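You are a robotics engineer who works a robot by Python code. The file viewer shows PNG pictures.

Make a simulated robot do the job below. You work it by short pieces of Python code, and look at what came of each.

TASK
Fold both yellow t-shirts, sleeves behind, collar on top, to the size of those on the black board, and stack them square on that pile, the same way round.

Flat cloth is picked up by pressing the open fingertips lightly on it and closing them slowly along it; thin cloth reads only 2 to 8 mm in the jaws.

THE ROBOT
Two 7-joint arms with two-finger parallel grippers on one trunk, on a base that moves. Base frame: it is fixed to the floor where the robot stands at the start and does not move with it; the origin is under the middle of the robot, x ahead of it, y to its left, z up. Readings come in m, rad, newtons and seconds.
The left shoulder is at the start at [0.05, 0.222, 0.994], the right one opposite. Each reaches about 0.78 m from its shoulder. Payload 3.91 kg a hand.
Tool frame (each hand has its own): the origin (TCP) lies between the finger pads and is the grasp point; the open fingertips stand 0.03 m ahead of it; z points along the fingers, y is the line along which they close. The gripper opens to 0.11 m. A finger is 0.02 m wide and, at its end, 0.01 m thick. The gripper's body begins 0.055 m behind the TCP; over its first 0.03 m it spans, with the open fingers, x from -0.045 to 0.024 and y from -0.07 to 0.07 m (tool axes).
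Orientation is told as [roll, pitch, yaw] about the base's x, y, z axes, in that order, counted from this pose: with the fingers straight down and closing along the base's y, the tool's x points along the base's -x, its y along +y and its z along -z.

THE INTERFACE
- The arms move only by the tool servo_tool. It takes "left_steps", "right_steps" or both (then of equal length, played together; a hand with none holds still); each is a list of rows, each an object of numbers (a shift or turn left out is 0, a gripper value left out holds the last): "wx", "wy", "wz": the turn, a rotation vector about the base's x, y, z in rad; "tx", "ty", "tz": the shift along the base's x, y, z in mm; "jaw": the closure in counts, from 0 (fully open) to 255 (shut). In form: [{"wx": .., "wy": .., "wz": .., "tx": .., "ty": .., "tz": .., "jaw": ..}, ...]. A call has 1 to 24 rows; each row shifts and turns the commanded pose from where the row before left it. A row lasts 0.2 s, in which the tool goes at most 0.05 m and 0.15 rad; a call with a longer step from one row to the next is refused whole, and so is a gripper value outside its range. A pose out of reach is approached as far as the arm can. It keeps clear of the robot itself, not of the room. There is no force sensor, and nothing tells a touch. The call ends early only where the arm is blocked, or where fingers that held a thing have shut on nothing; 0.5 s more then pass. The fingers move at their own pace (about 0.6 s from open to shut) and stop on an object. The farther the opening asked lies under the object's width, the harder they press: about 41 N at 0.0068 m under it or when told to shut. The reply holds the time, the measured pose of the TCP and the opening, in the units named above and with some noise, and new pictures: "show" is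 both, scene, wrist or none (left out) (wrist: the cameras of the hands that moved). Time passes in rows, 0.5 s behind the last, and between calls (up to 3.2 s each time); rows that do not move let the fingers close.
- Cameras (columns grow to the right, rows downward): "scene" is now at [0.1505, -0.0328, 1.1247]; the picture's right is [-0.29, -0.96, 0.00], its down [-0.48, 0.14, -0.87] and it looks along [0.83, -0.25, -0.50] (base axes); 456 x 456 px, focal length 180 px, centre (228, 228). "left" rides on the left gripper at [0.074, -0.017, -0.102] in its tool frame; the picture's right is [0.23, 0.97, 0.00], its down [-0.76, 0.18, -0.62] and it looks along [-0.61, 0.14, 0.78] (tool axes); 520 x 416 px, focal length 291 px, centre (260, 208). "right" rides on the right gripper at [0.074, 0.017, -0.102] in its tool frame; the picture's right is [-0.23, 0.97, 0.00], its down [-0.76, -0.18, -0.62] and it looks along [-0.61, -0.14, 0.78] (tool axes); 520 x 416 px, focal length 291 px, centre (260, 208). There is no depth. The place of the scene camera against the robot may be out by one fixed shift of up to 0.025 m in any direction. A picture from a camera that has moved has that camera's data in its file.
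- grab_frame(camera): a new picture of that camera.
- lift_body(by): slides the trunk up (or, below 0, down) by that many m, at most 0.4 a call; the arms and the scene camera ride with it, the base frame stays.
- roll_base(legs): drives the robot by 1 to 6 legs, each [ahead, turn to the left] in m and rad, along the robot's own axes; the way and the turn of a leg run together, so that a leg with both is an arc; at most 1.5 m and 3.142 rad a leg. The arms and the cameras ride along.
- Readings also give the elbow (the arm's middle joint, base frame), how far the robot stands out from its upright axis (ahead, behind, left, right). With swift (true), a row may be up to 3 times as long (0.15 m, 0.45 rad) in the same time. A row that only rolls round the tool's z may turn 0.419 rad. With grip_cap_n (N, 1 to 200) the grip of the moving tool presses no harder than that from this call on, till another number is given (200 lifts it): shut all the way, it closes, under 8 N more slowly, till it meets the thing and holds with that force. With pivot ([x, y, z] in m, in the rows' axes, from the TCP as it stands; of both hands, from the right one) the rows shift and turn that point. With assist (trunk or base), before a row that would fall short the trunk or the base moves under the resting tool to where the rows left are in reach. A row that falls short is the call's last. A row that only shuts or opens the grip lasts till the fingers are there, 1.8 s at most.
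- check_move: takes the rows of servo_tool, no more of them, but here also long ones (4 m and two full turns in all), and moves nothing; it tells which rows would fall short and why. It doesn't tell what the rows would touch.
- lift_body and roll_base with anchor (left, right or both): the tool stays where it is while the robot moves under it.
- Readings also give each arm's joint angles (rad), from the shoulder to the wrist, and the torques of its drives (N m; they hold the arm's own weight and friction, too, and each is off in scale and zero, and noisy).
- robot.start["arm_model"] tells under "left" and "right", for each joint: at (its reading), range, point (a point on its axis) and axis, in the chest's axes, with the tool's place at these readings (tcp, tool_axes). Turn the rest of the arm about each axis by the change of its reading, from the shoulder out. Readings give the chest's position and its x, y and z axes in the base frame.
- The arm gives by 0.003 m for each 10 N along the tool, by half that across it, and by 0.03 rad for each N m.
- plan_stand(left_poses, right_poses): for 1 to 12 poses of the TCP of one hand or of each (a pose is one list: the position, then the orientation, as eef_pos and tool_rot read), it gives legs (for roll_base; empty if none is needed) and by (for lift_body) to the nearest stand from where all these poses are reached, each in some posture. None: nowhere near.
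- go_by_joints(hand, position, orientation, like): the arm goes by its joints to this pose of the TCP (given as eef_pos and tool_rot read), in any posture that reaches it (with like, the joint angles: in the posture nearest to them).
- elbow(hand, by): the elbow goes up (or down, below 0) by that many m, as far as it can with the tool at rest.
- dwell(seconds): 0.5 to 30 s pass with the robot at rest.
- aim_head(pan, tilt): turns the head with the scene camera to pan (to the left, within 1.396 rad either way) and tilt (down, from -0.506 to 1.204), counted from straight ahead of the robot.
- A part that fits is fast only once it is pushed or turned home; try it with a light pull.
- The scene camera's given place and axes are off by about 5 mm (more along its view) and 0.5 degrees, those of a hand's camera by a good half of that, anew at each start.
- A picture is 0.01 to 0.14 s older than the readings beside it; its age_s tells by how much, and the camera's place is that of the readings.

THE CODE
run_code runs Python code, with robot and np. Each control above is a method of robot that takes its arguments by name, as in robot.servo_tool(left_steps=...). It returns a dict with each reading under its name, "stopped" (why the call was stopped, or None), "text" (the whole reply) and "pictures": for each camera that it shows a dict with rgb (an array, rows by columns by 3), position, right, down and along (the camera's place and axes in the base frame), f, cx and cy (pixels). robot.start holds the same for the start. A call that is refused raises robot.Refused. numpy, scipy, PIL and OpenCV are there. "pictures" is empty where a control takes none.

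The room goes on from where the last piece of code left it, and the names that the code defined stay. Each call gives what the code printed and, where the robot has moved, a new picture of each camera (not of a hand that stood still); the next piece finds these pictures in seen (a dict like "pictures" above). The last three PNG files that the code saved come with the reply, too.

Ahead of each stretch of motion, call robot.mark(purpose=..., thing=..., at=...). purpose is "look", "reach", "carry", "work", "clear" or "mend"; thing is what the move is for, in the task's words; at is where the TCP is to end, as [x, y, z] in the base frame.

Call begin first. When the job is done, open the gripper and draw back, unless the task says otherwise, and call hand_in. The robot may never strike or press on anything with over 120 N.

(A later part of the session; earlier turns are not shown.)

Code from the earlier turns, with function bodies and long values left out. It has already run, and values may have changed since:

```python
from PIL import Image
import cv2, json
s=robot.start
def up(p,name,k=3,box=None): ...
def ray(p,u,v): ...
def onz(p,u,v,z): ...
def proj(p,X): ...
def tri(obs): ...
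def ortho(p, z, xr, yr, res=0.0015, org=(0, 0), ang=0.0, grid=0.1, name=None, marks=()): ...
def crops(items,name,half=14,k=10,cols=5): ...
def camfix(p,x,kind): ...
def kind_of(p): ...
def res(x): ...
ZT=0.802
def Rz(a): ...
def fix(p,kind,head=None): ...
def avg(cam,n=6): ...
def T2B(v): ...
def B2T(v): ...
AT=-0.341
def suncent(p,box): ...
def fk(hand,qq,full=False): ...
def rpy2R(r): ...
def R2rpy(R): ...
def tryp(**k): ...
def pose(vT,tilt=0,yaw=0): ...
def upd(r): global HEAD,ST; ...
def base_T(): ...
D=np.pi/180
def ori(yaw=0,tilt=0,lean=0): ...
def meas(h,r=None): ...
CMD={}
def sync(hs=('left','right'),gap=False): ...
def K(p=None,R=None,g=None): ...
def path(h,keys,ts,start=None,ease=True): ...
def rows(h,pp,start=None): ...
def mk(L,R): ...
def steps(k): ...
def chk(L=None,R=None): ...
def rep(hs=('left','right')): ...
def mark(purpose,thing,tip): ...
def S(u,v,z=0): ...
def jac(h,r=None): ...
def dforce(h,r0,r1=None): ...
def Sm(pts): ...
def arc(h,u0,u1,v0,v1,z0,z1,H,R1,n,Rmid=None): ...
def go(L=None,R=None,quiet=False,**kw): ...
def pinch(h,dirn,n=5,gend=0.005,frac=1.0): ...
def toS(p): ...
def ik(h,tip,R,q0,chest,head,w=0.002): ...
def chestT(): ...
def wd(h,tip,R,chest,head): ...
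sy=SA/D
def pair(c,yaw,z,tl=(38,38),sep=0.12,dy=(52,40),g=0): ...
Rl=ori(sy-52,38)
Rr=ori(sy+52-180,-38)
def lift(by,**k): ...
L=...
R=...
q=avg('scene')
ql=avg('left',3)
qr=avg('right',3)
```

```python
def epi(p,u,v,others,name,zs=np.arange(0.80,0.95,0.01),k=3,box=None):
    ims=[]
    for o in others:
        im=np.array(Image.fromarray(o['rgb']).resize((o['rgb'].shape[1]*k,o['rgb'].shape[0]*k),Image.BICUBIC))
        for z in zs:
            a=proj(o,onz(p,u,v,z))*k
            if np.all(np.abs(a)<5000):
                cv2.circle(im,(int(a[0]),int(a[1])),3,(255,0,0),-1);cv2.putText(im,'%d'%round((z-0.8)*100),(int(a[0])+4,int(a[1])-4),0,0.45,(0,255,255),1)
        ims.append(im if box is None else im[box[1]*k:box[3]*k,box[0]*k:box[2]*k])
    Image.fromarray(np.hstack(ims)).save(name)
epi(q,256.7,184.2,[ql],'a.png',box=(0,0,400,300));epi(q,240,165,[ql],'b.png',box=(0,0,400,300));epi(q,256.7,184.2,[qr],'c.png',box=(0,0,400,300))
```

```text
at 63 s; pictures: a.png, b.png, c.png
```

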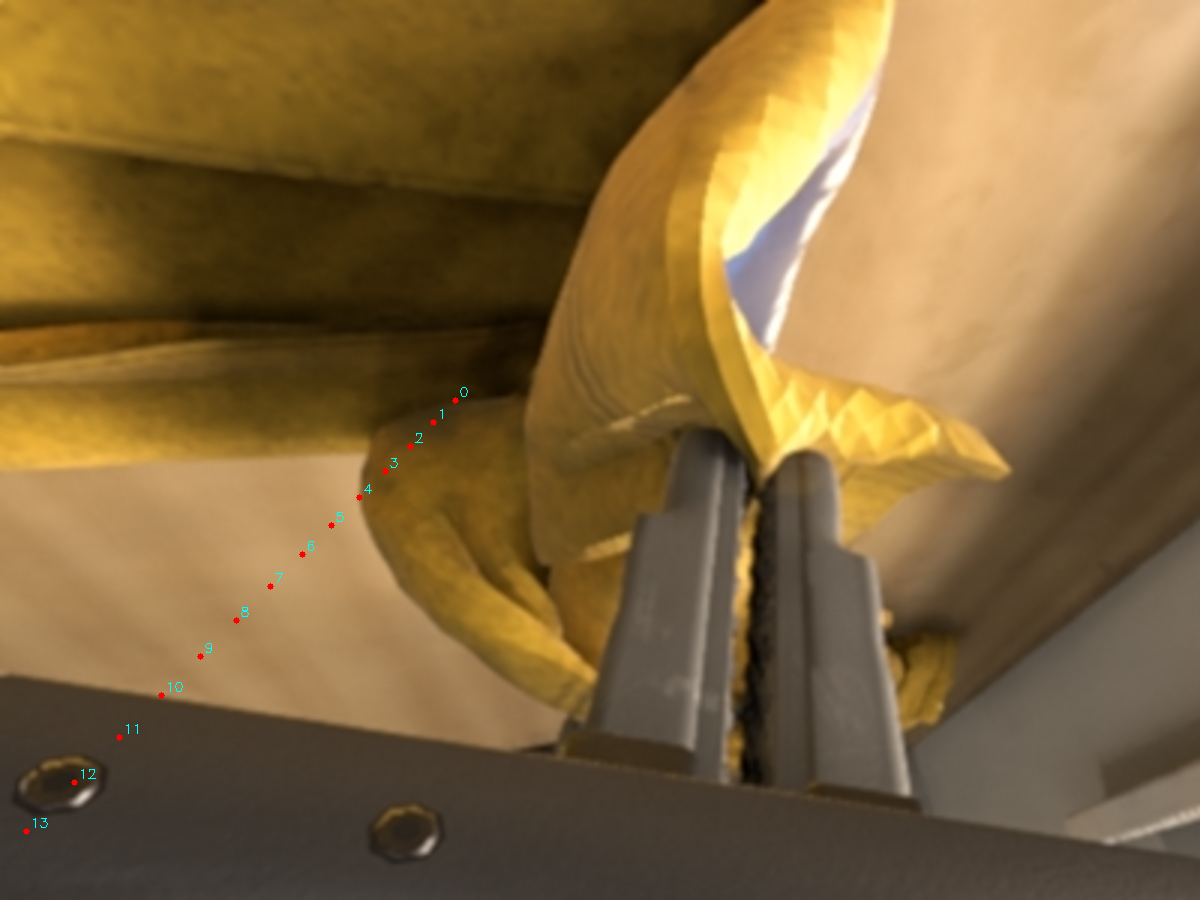

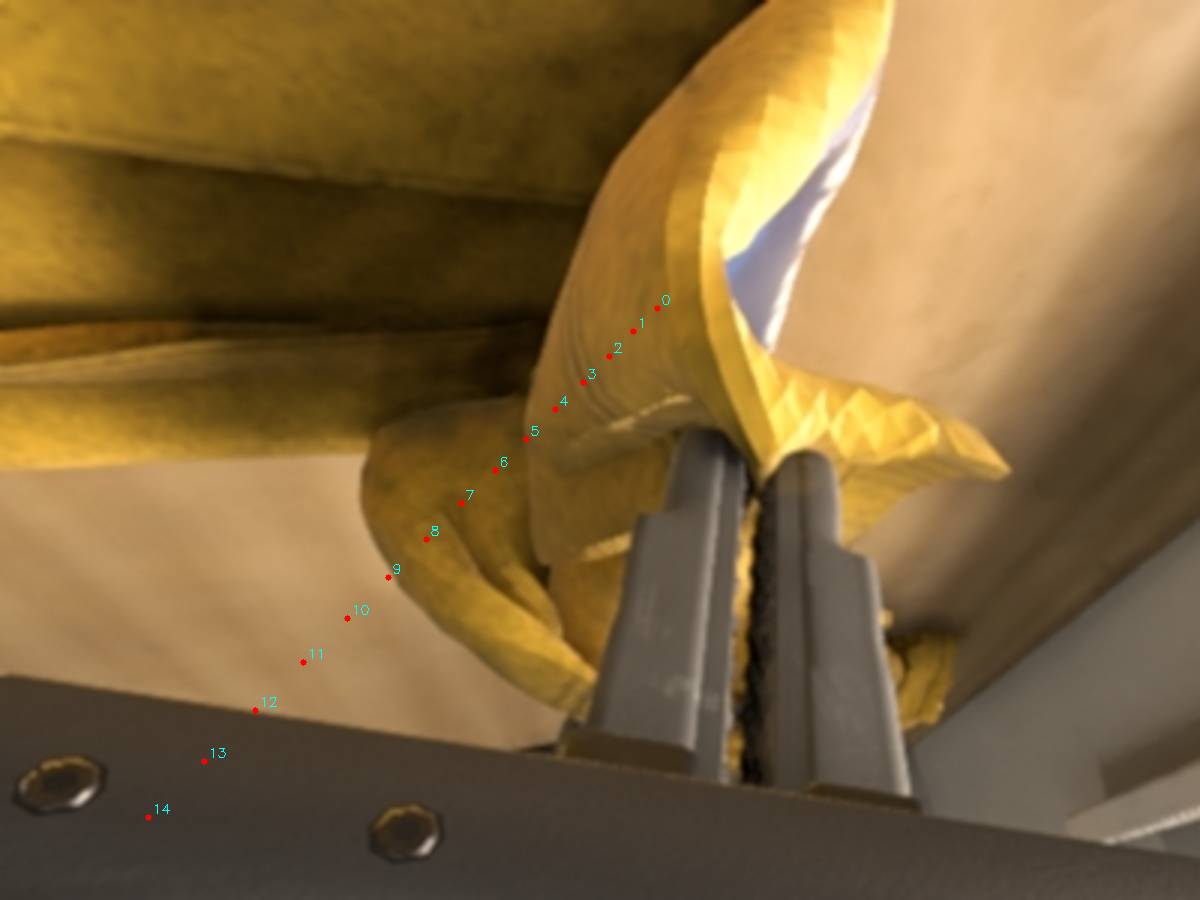

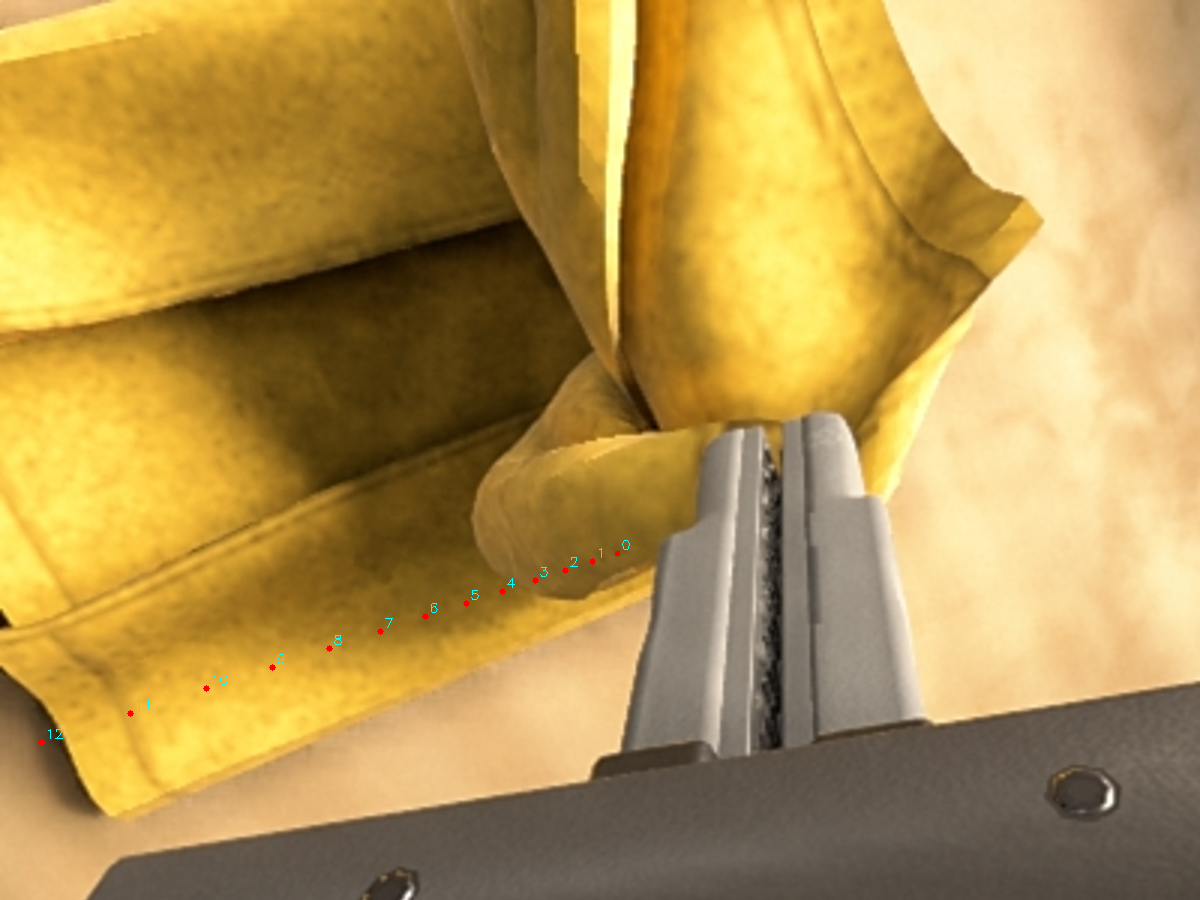

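```python
def roll(legs,**k):
    r=upd(robot.roll_base(legs=legs,**k));print(r['stopped'],[l for l in r['text'].split('\n') if l.split(':')[0] not in s],base_T(),r['stands out'])
    old={h:CMD[h] for h in CMD};sync()
    for h in CMD: print(h,'moved',np.round((CMD[h][0]-old[h][0])*1000,1),r[h+'_finger_gap'])
    return r
mark('work','fold the t-shirt in half',S(0.18,0.06,0.125))
roll([[-0.07,0.0]],anchor='both')
L=path('left',[K(S(0.185,0.105,0.135),ori(sy-82,26,18))],[6])
R=path('right',[K(S(0.183,-0.016,0.135),ori(sy-135,-28,8))],[6])
chk(L,R)
go(L,R)
q=avg('scene');ql=avg('left',3);qr=avg('right',3)
up(q,'a.png',6,(140,60,330,260))
```

```text
None [] [ 0.2114  0.234  -0.017 ] [0.56, 0.29, 0.46, 0.45]
left moved [-1.5 -0.5 -0.4] 0.0036
right moved [-1.5  0.5 -1.2] 0.0017
{'left_steps': (np.float64(10.0), np.float64(0.011), 6), 'right_steps': (np.float64(10.7), np.float64(0.146), 6)}
every row is in reach
t 67.0 chest [0.2779, 0.1459, 1.1073]
left tip [0.7501 0.3345 0.9373] err mm [-0.1  0.1  0.3] rot err 0.005 gap 0.0036 q [1.808, 0.773, -1.838, 1.681, 1.789, -0.909, -0.749] tq [14.45, -0.15, 7.98, -0.04, 0.15, 0.39, -0.14] elbow [0.493 0.642 1.155]
right tip [0.7342 0.2146 0.9373] err mm [-0.4  0.2  0.3] rot err 0.007 gap 0.0017 q [1.714, 0.412, -1.674, 1.724, -1.864, 1.19, 0.667] tq [9.87, -1.34, 4.55, -0.56, -0.32, -0.49, 0.07] elbow [ 0.535 -0.099  1.145]
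at 68 s; pictures: scene, right, left, a.png
```

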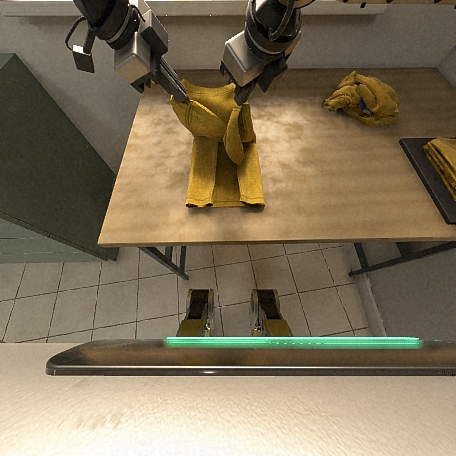

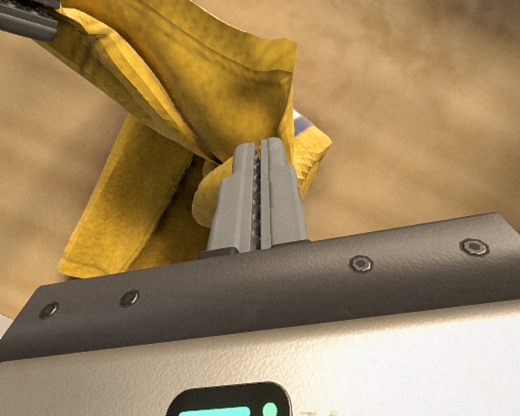

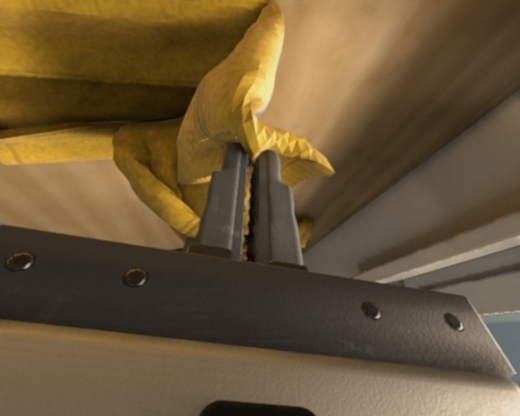

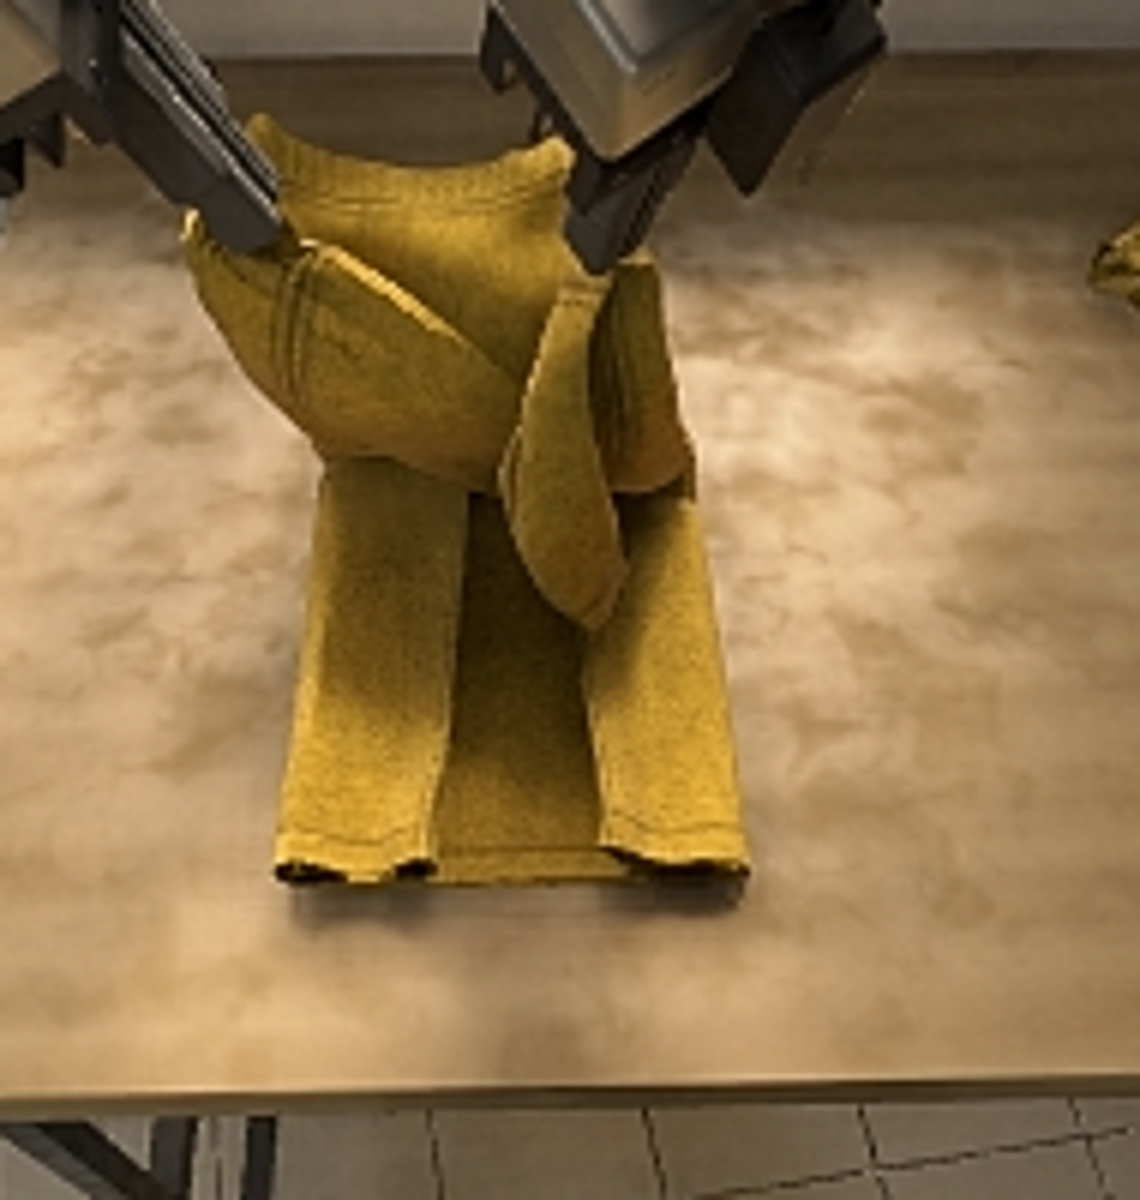

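```python
ortho(q,ZT+0.004,(0.5,0.95),(0.05,0.45),res=0.0006,ang=AT,name='a.png',grid=0.05,marks=[S(u,v) for u in (0,0.05,0.1,0.2) for v in (-.09,0,.09)]);
ortho(qr,ZT+0.006,(0.5,0.95),(0.05,0.45),res=0.0006,ang=AT,name='b.png',grid=0.05,marks=[S(u,v) for u in (0,0.05,0.1,0.2) for v in (-.09,0,.09)]);
epi(q,238.5,164.5,[ql],'c.png',box=(0,0,400,300))
```

```text
at 68 s; pictures: a.png, b.png, c.png
```

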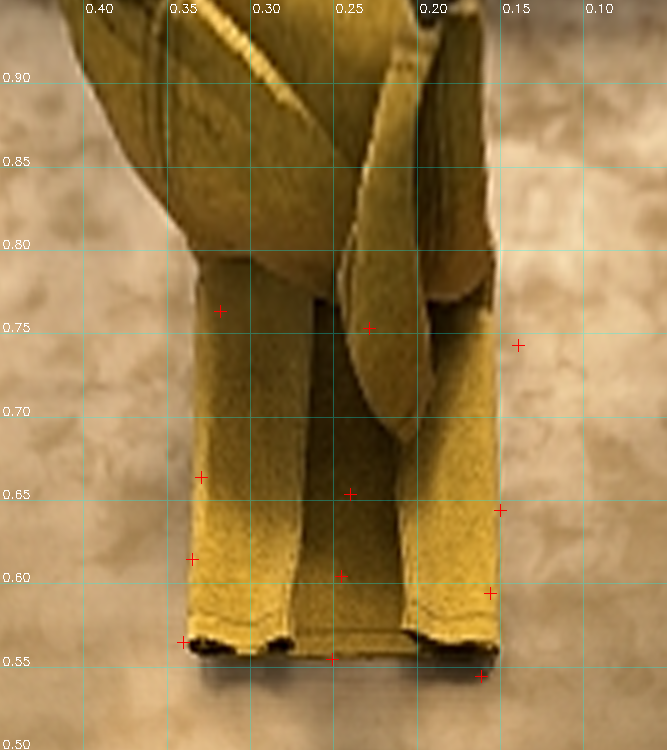

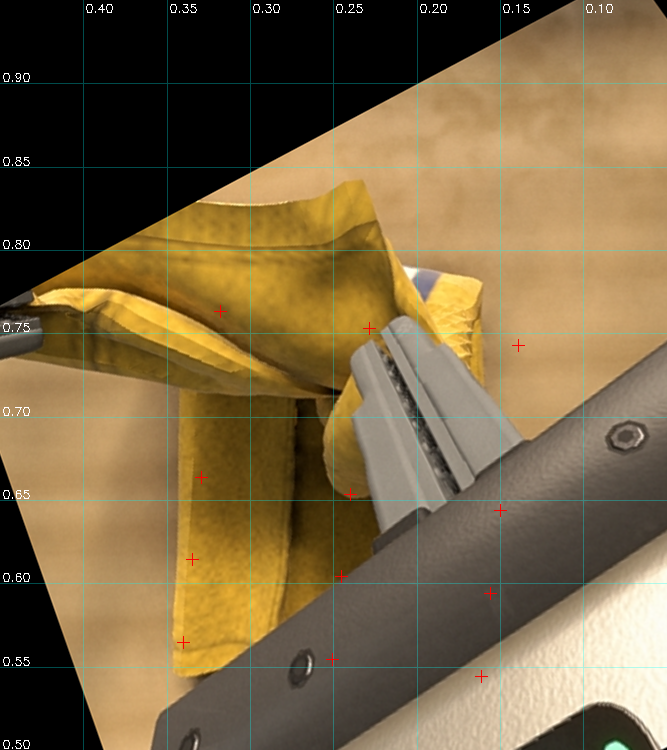

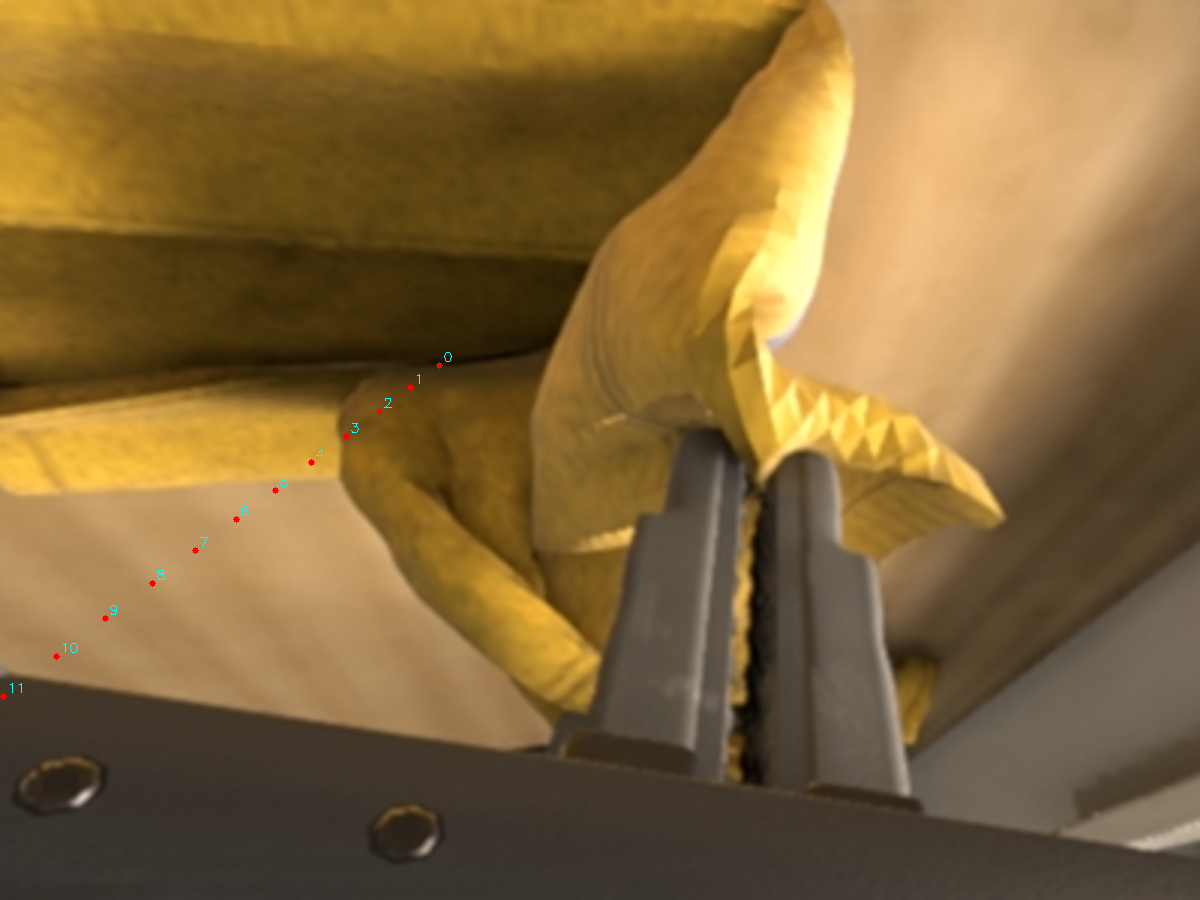

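```python
SO=np.array([0.553,0.249]);SA=-0.012;sy=SA/D
print(toS(CMD['left'][0]),toS(CMD['right'][0]))
L=path('left',[K(S(0.18,0.088,0.115),ori(sy-87,26,20)),K(S(0.095,0.058,0.078),ori(sy-90,24,28))],[2,8])
R=path('right',[K(S(0.17,-0.032,0.113),ori(sy-138,-28,10)),K(S(0.093,-0.062,0.076),ori(sy-108,-24,26))],[2,8])
chk(L,R)
mark('work','fold the t-shirt in half',S(0.045,0.06,0.025))
go(L,R)
q=avg('scene');ql=avg('left',3);qr=avg('right',3)
up(q,'a.png',6,(140,60,330,260))
```

```text
[0.1961 0.0878 0.135 ] [ 0.1819 -0.0324  0.135 ]
{'left_steps': (np.float64(20.6), np.float64(0.03), 8), 'right_steps': (np.float64(19.2), np.float64(0.12), 8)}
every row is in reach
t 69.6 chest [0.2779, 0.146, 1.1074]
left tip [0.6484 0.3052 0.8802] err mm [-0.3 -0.6  0.2] rot err 0.005 gap 0.0036 q [1.756, 0.866, -1.972, 2.217, 1.035, -0.798, -0.08] tq [11.01, -0.79, 6.85, 1.07, -0.29, 0.31, -0.1] elbow [0.476 0.662 1.138]
right tip [0.6447 0.1857 0.8785] err mm [-0.5 -0.2  0.5] rot err 0.006 gap 0.0017 q [1.714, 0.59, -1.901, 2.189, -2.229, 1.084, 0.463] tq [7.95, -1.45, 3.42, 0.26, -0.5, -0.34, 0.07] elbow [ 0.512 -0.147  1.138]
at 70 s; pictures: scene, right, left, a.png
```

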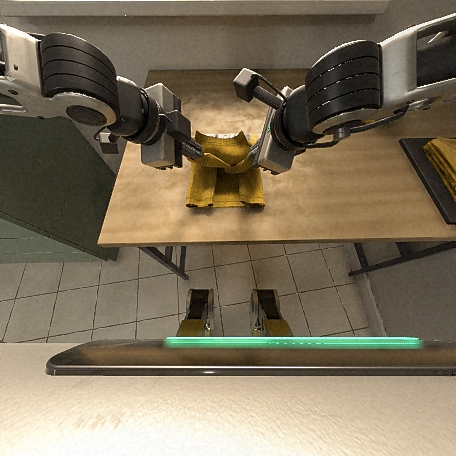

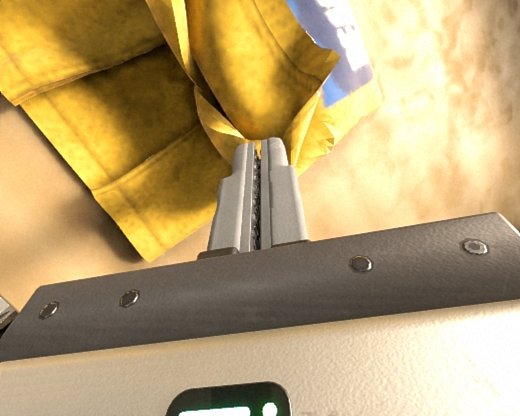

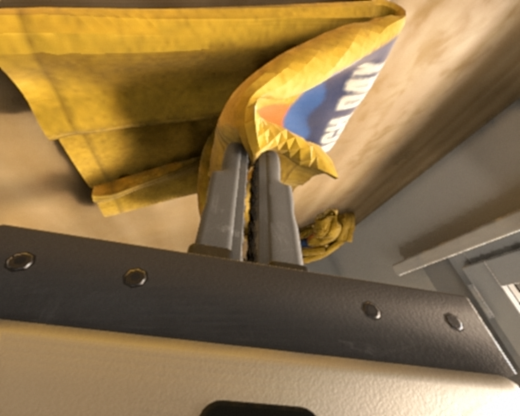

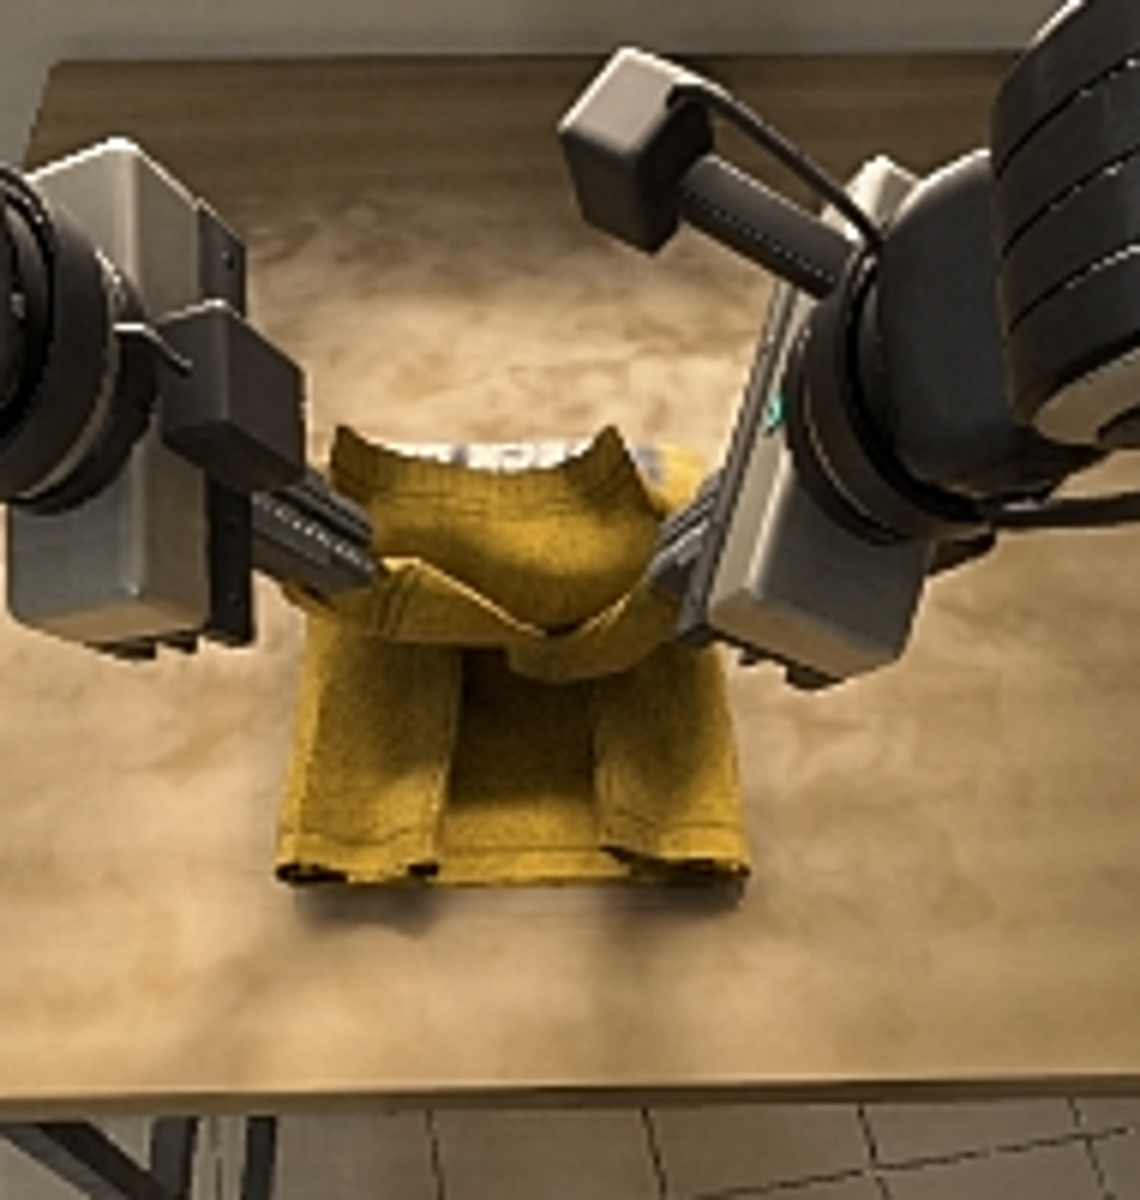

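```python
mm=[S(u,v) for u in (0,0.1,0.21) for v in (-.09,0,.09)]
ortho(ql,ZT+0.010,(0.5,0.85),(0.1,0.4),res=0.0005,ang=AT,name='a.png',grid=0.05,marks=mm);
ortho(qr,ZT+0.010,(0.5,0.85),(0.1,0.4),res=0.0005,ang=AT,name='b.png',grid=0.05,marks=mm);
ortho(q,ZT+0.010,(0.5,0.85),(0.1,0.4),res=0.0005,ang=AT,name='c.png',grid=0.05,marks=mm);
```

```text
at 70 s; pictures: a.png, b.png, c.png
```

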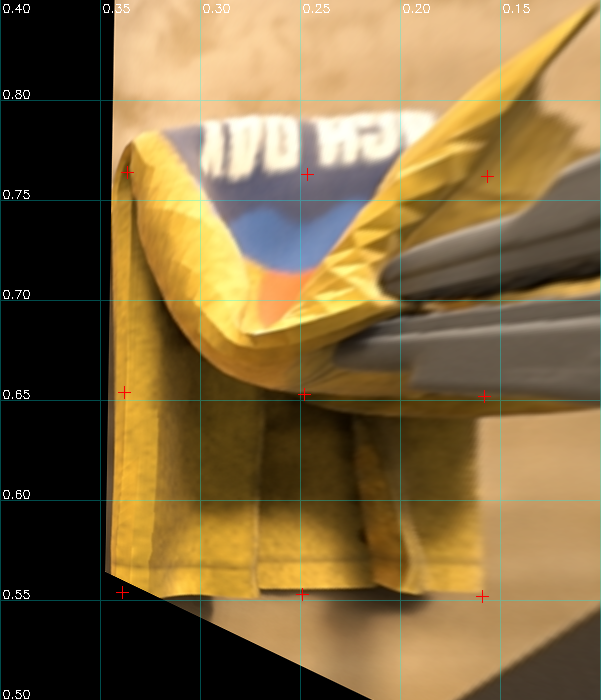

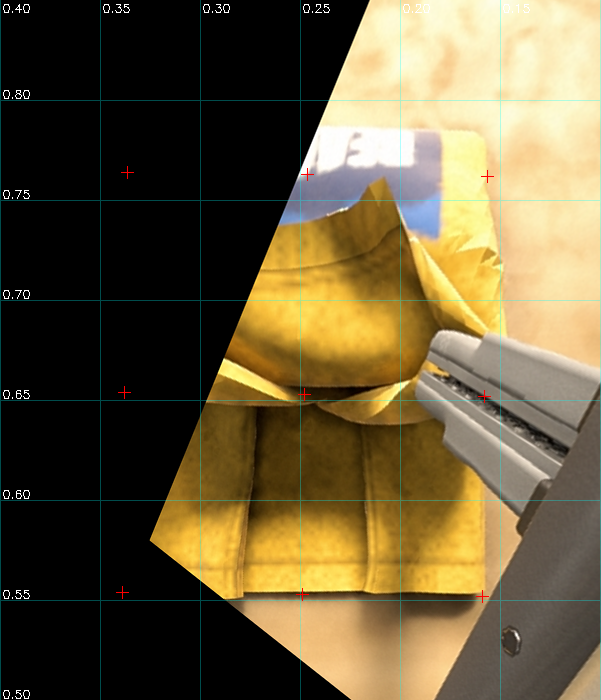

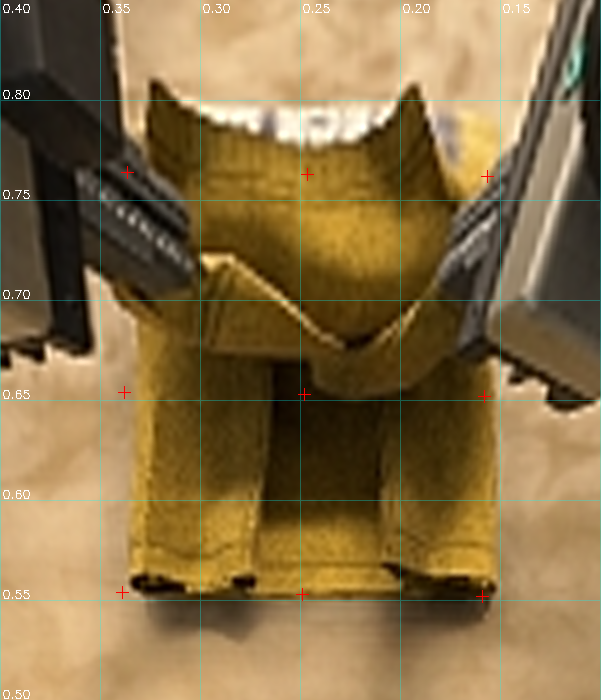

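```python
L=path('left',[K(S(0.062,0.061,0.055),ori(sy-90,23,33)),K(S(0.040,0.061,0.027),ori(sy-90,22,35))],[2,5])
R=path('right',[K(S(0.060,-0.060,0.055),ori(sy-99,-23,31)),K(S(0.038,-0.059,0.027),ori(sy-95,-22,34))],[2,5])
chk(L,R)
go(L,R)
q=avg('scene');ql=avg('left',3);qr=avg('right',3)
ortho(ql,ZT+0.015,(0.5,0.85),(0.1,0.4),res=0.0005,ang=AT,name='a.png',grid=0.05,marks=mm);
ortho(qr,ZT+0.015,(0.5,0.85),(0.1,0.4),res=0.0005,ang=AT,name='b.png',grid=0.05,marks=mm);
ortho(q,ZT+0.015,(0.5,0.85),(0.1,0.4),res=0.0005,ang=AT,name='c.png',grid=0.05,marks=mm);
```

```text
{'left_steps': (np.float64(22.6), np.float64(0.045), 5), 'right_steps': (np.float64(21.3), np.float64(0.087), 5)}
every row is in reach
t 71.5 chest [0.278, 0.146, 1.1066]
left tip [0.5938 0.3095 0.8291] err mm [ 0.1 -0.   0.1] rot err 0.003 gap 0.0036 q [1.527, 0.883, -2.033, 2.417, 0.452, -0.974, 0.241] tq [10.17, -0.32, 5.89, 2.35, -0.28, 0.2, -0.17] elbow [0.473 0.667 1.089]
right tip [0.5896 0.1899 0.829 ] err mm [-0.7  0.3  0. ] rot err 0.005 gap 0.0017 q [1.562, 0.593, -2.037, 2.358, -2.66, 1.138, 0.494] tq [7.32, -0.81, 2.97, 2.13, -0.58, -0.22, -0.04] elbow [ 0.512 -0.149  1.096]
at 72 s; pictures: scene, right, left, a.png, b.png, c.png
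```

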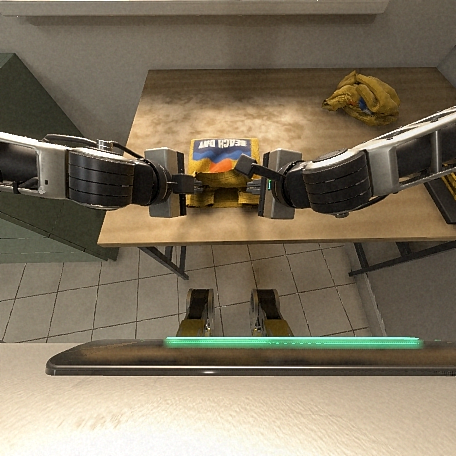

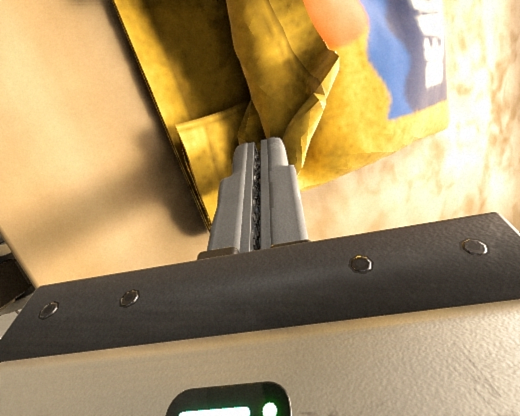

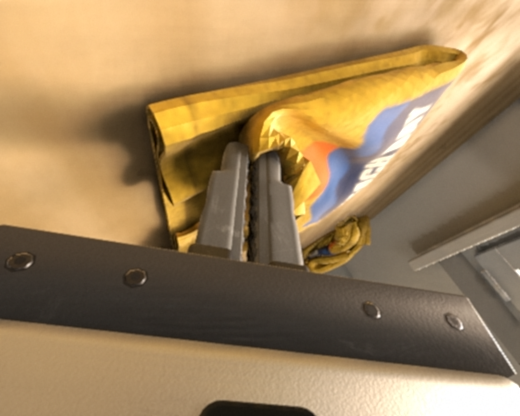

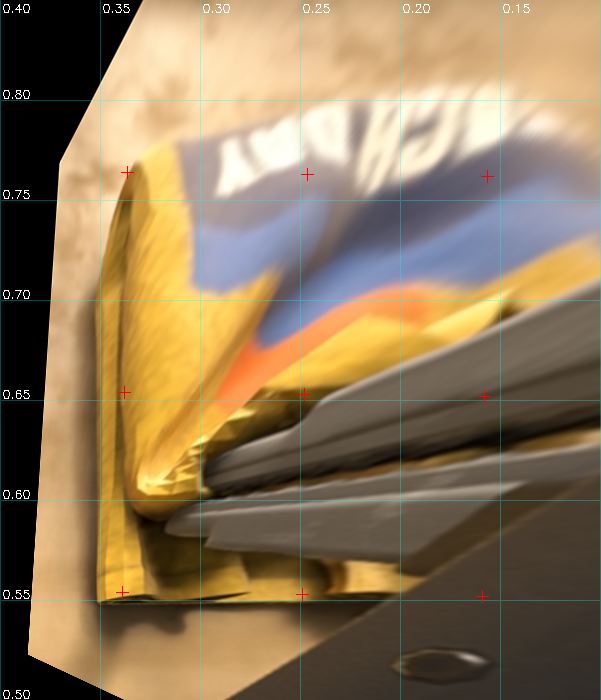

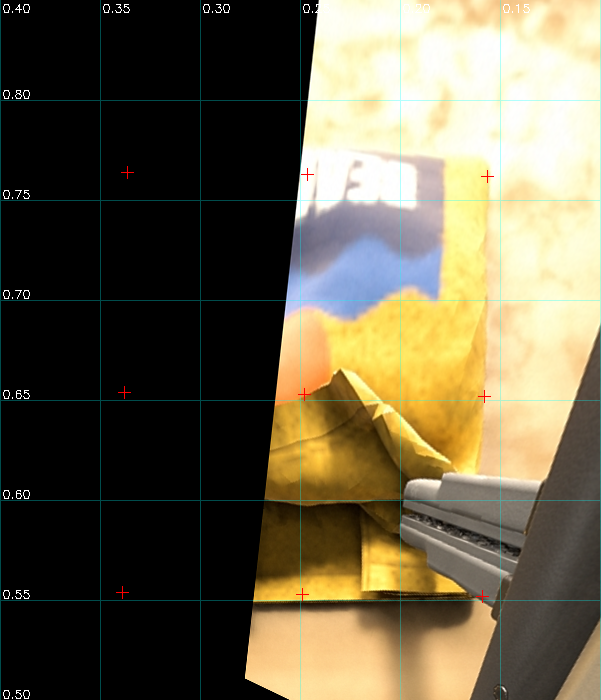

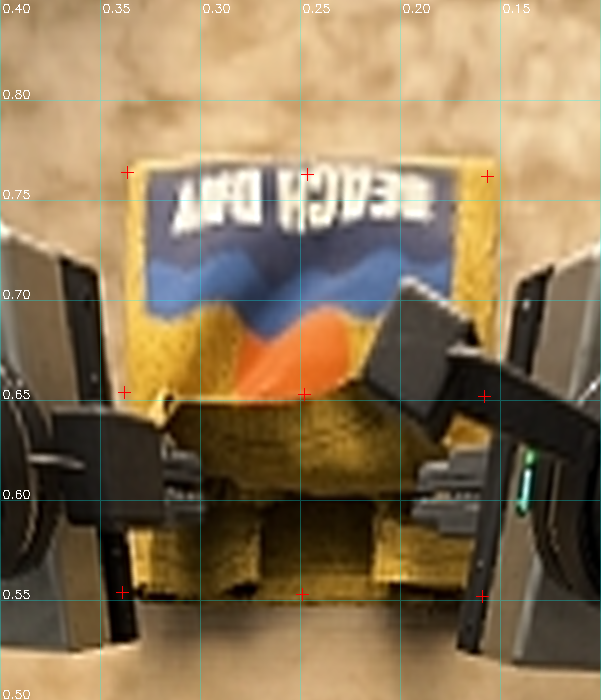

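```python
L=path('left',[K(S(0.027,0.064,0.025))],[2]);R=path('right',[K(S(0.025,-0.062,0.025))],[2])
L+=path('left',[K(S(0.027,0.064,0.028),g=0.02),K(),K(S(0.018,0.062,0.021),ori(sy-90,20,12)),K(S(-0.03,0.062,0.017),ori(sy-90,20,3)),K(S(-0.03,0.085,0.07),ori(sy-88,20,0),0.03)],[1,2,6,11,15],start=L[-1])
R+=path('right',[K(S(0.025,-0.062,0.028),g=0.02),K(),K(S(0.016,-0.060,0.021),ori(sy-92,-20,12)),K(S(-0.03,-0.060,0.017),ori(sy-90,-20,3)),K(S(-0.03,-0.085,0.07),ori(sy-88,-20,0),0.03)],[1,2,6,11,15],start=R[-1])
chk(L,R)
go(L[:2],R[:2],quiet=True)
mark('clear','collar of the folded t-shirt',L[-1][0])
go(L[2:],R[2:])
q=avg('scene');ql=avg('left',3);qr=avg('right',3)
ortho(ql,ZT+0.015,(0.5,0.85),(0.1,0.4),res=0.0005,ang=AT,name='a.png',grid=0.05,marks=mm);
ortho(qr,ZT+0.015,(0.5,0.85),(0.1,0.4),res=0.0005,ang=AT,name='b.png',grid=0.05,marks=mm);
ortho(q,ZT+0.015,(0.5,0.85),(0.1,0.4),res=0.0005,ang=AT,name='c.png',grid=0.05,marks=mm);
```

```text
{'left_steps': (np.float64(19.4), np.float64(0.135), 17), 'right_steps': (np.float64(19.7), np.float64(0.13), 17)}
every row is in reach
t 80.3 chest [0.2779, 0.146, 1.1097]
left tip [0.5237 0.3342 0.8725] err mm [-0.3 -0.1  0.5] rot err 0.003 gap 0.0305 q [1.824, 0.96, -1.976, 2.363, 1.592, -0.986, -0.171] tq [9.58, -1.46, 5.92, 0.57, 0.06, 0.32, -0.08] elbow [0.453 0.681 1.148]
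right tip [0.5213 0.1639 0.8725] err mm [-0.7 -0.5  0.5] rot err 0.004 gap 0.0308 q [1.808, 0.752, -1.946, 2.288, -1.529, 0.949, -0.129] tq [6.78, -2.13, 3.18, -0.32, 0.07, -0.66, 0.1] elbow [ 0.481 -0.186  1.157]
at 80 s; pictures: scene, right, left, a.png, b.png, c.png
```

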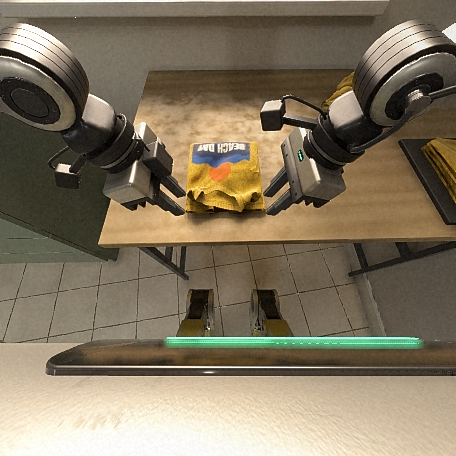

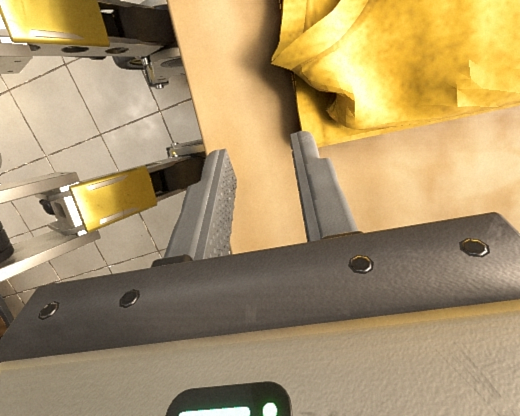

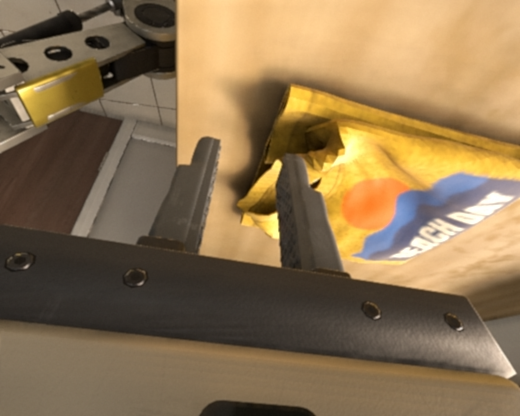

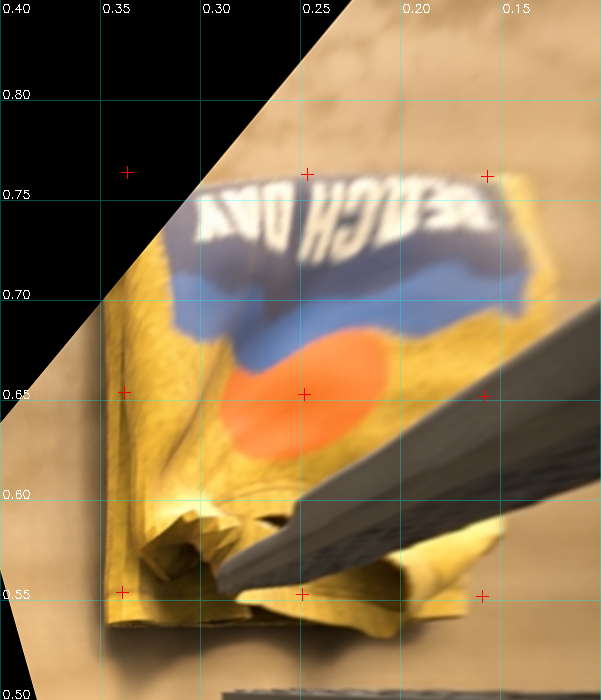

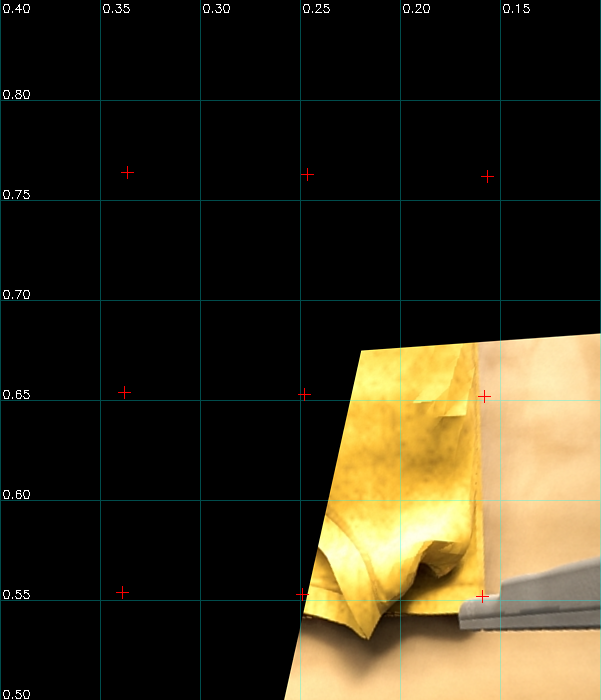

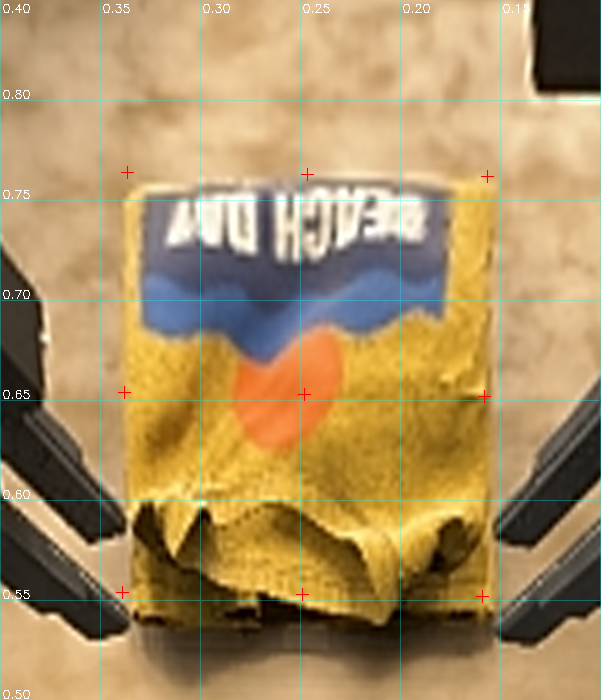

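```python
print(base_T()); rep()
q=avg('scene',8);ql=avg('left',4);qr=avg('right',4)
up(q,'a.png',11,(170,130,280,225));up(ql,'b.png',4,(220,60,520,280));up(qr,'c.png',4,(240,0,520,180))
```

```text
[ 0.2114  0.234  -0.017 ]
left tip [0.5237 0.3342 0.8725] err mm [-0.3 -0.1  0.5] rot err 0.003 gap 0.0305 q [1.824, 0.96, -1.976, 2.363, 1.592, -0.986, -0.171] tq [9.58, -1.46, 5.92, 0.57, 0.06, 0.32, -0.08] elbow [0.453 0.681 1.148]
right tip [0.5213 0.1639 0.8725] err mm [-0.7 -0.5  0.5] rot err 0.004 gap 0.0308 q [1.808, 0.752, -1.946, 2.288, -1.529, 0.949, -0.129] tq [6.78, -2.13, 3.18, -0.32, 0.07, -0.66, 0.1] elbow [ 0.481 -0.186  1.157]
at 80 s; pictures: a.png, b.png, c.png
```

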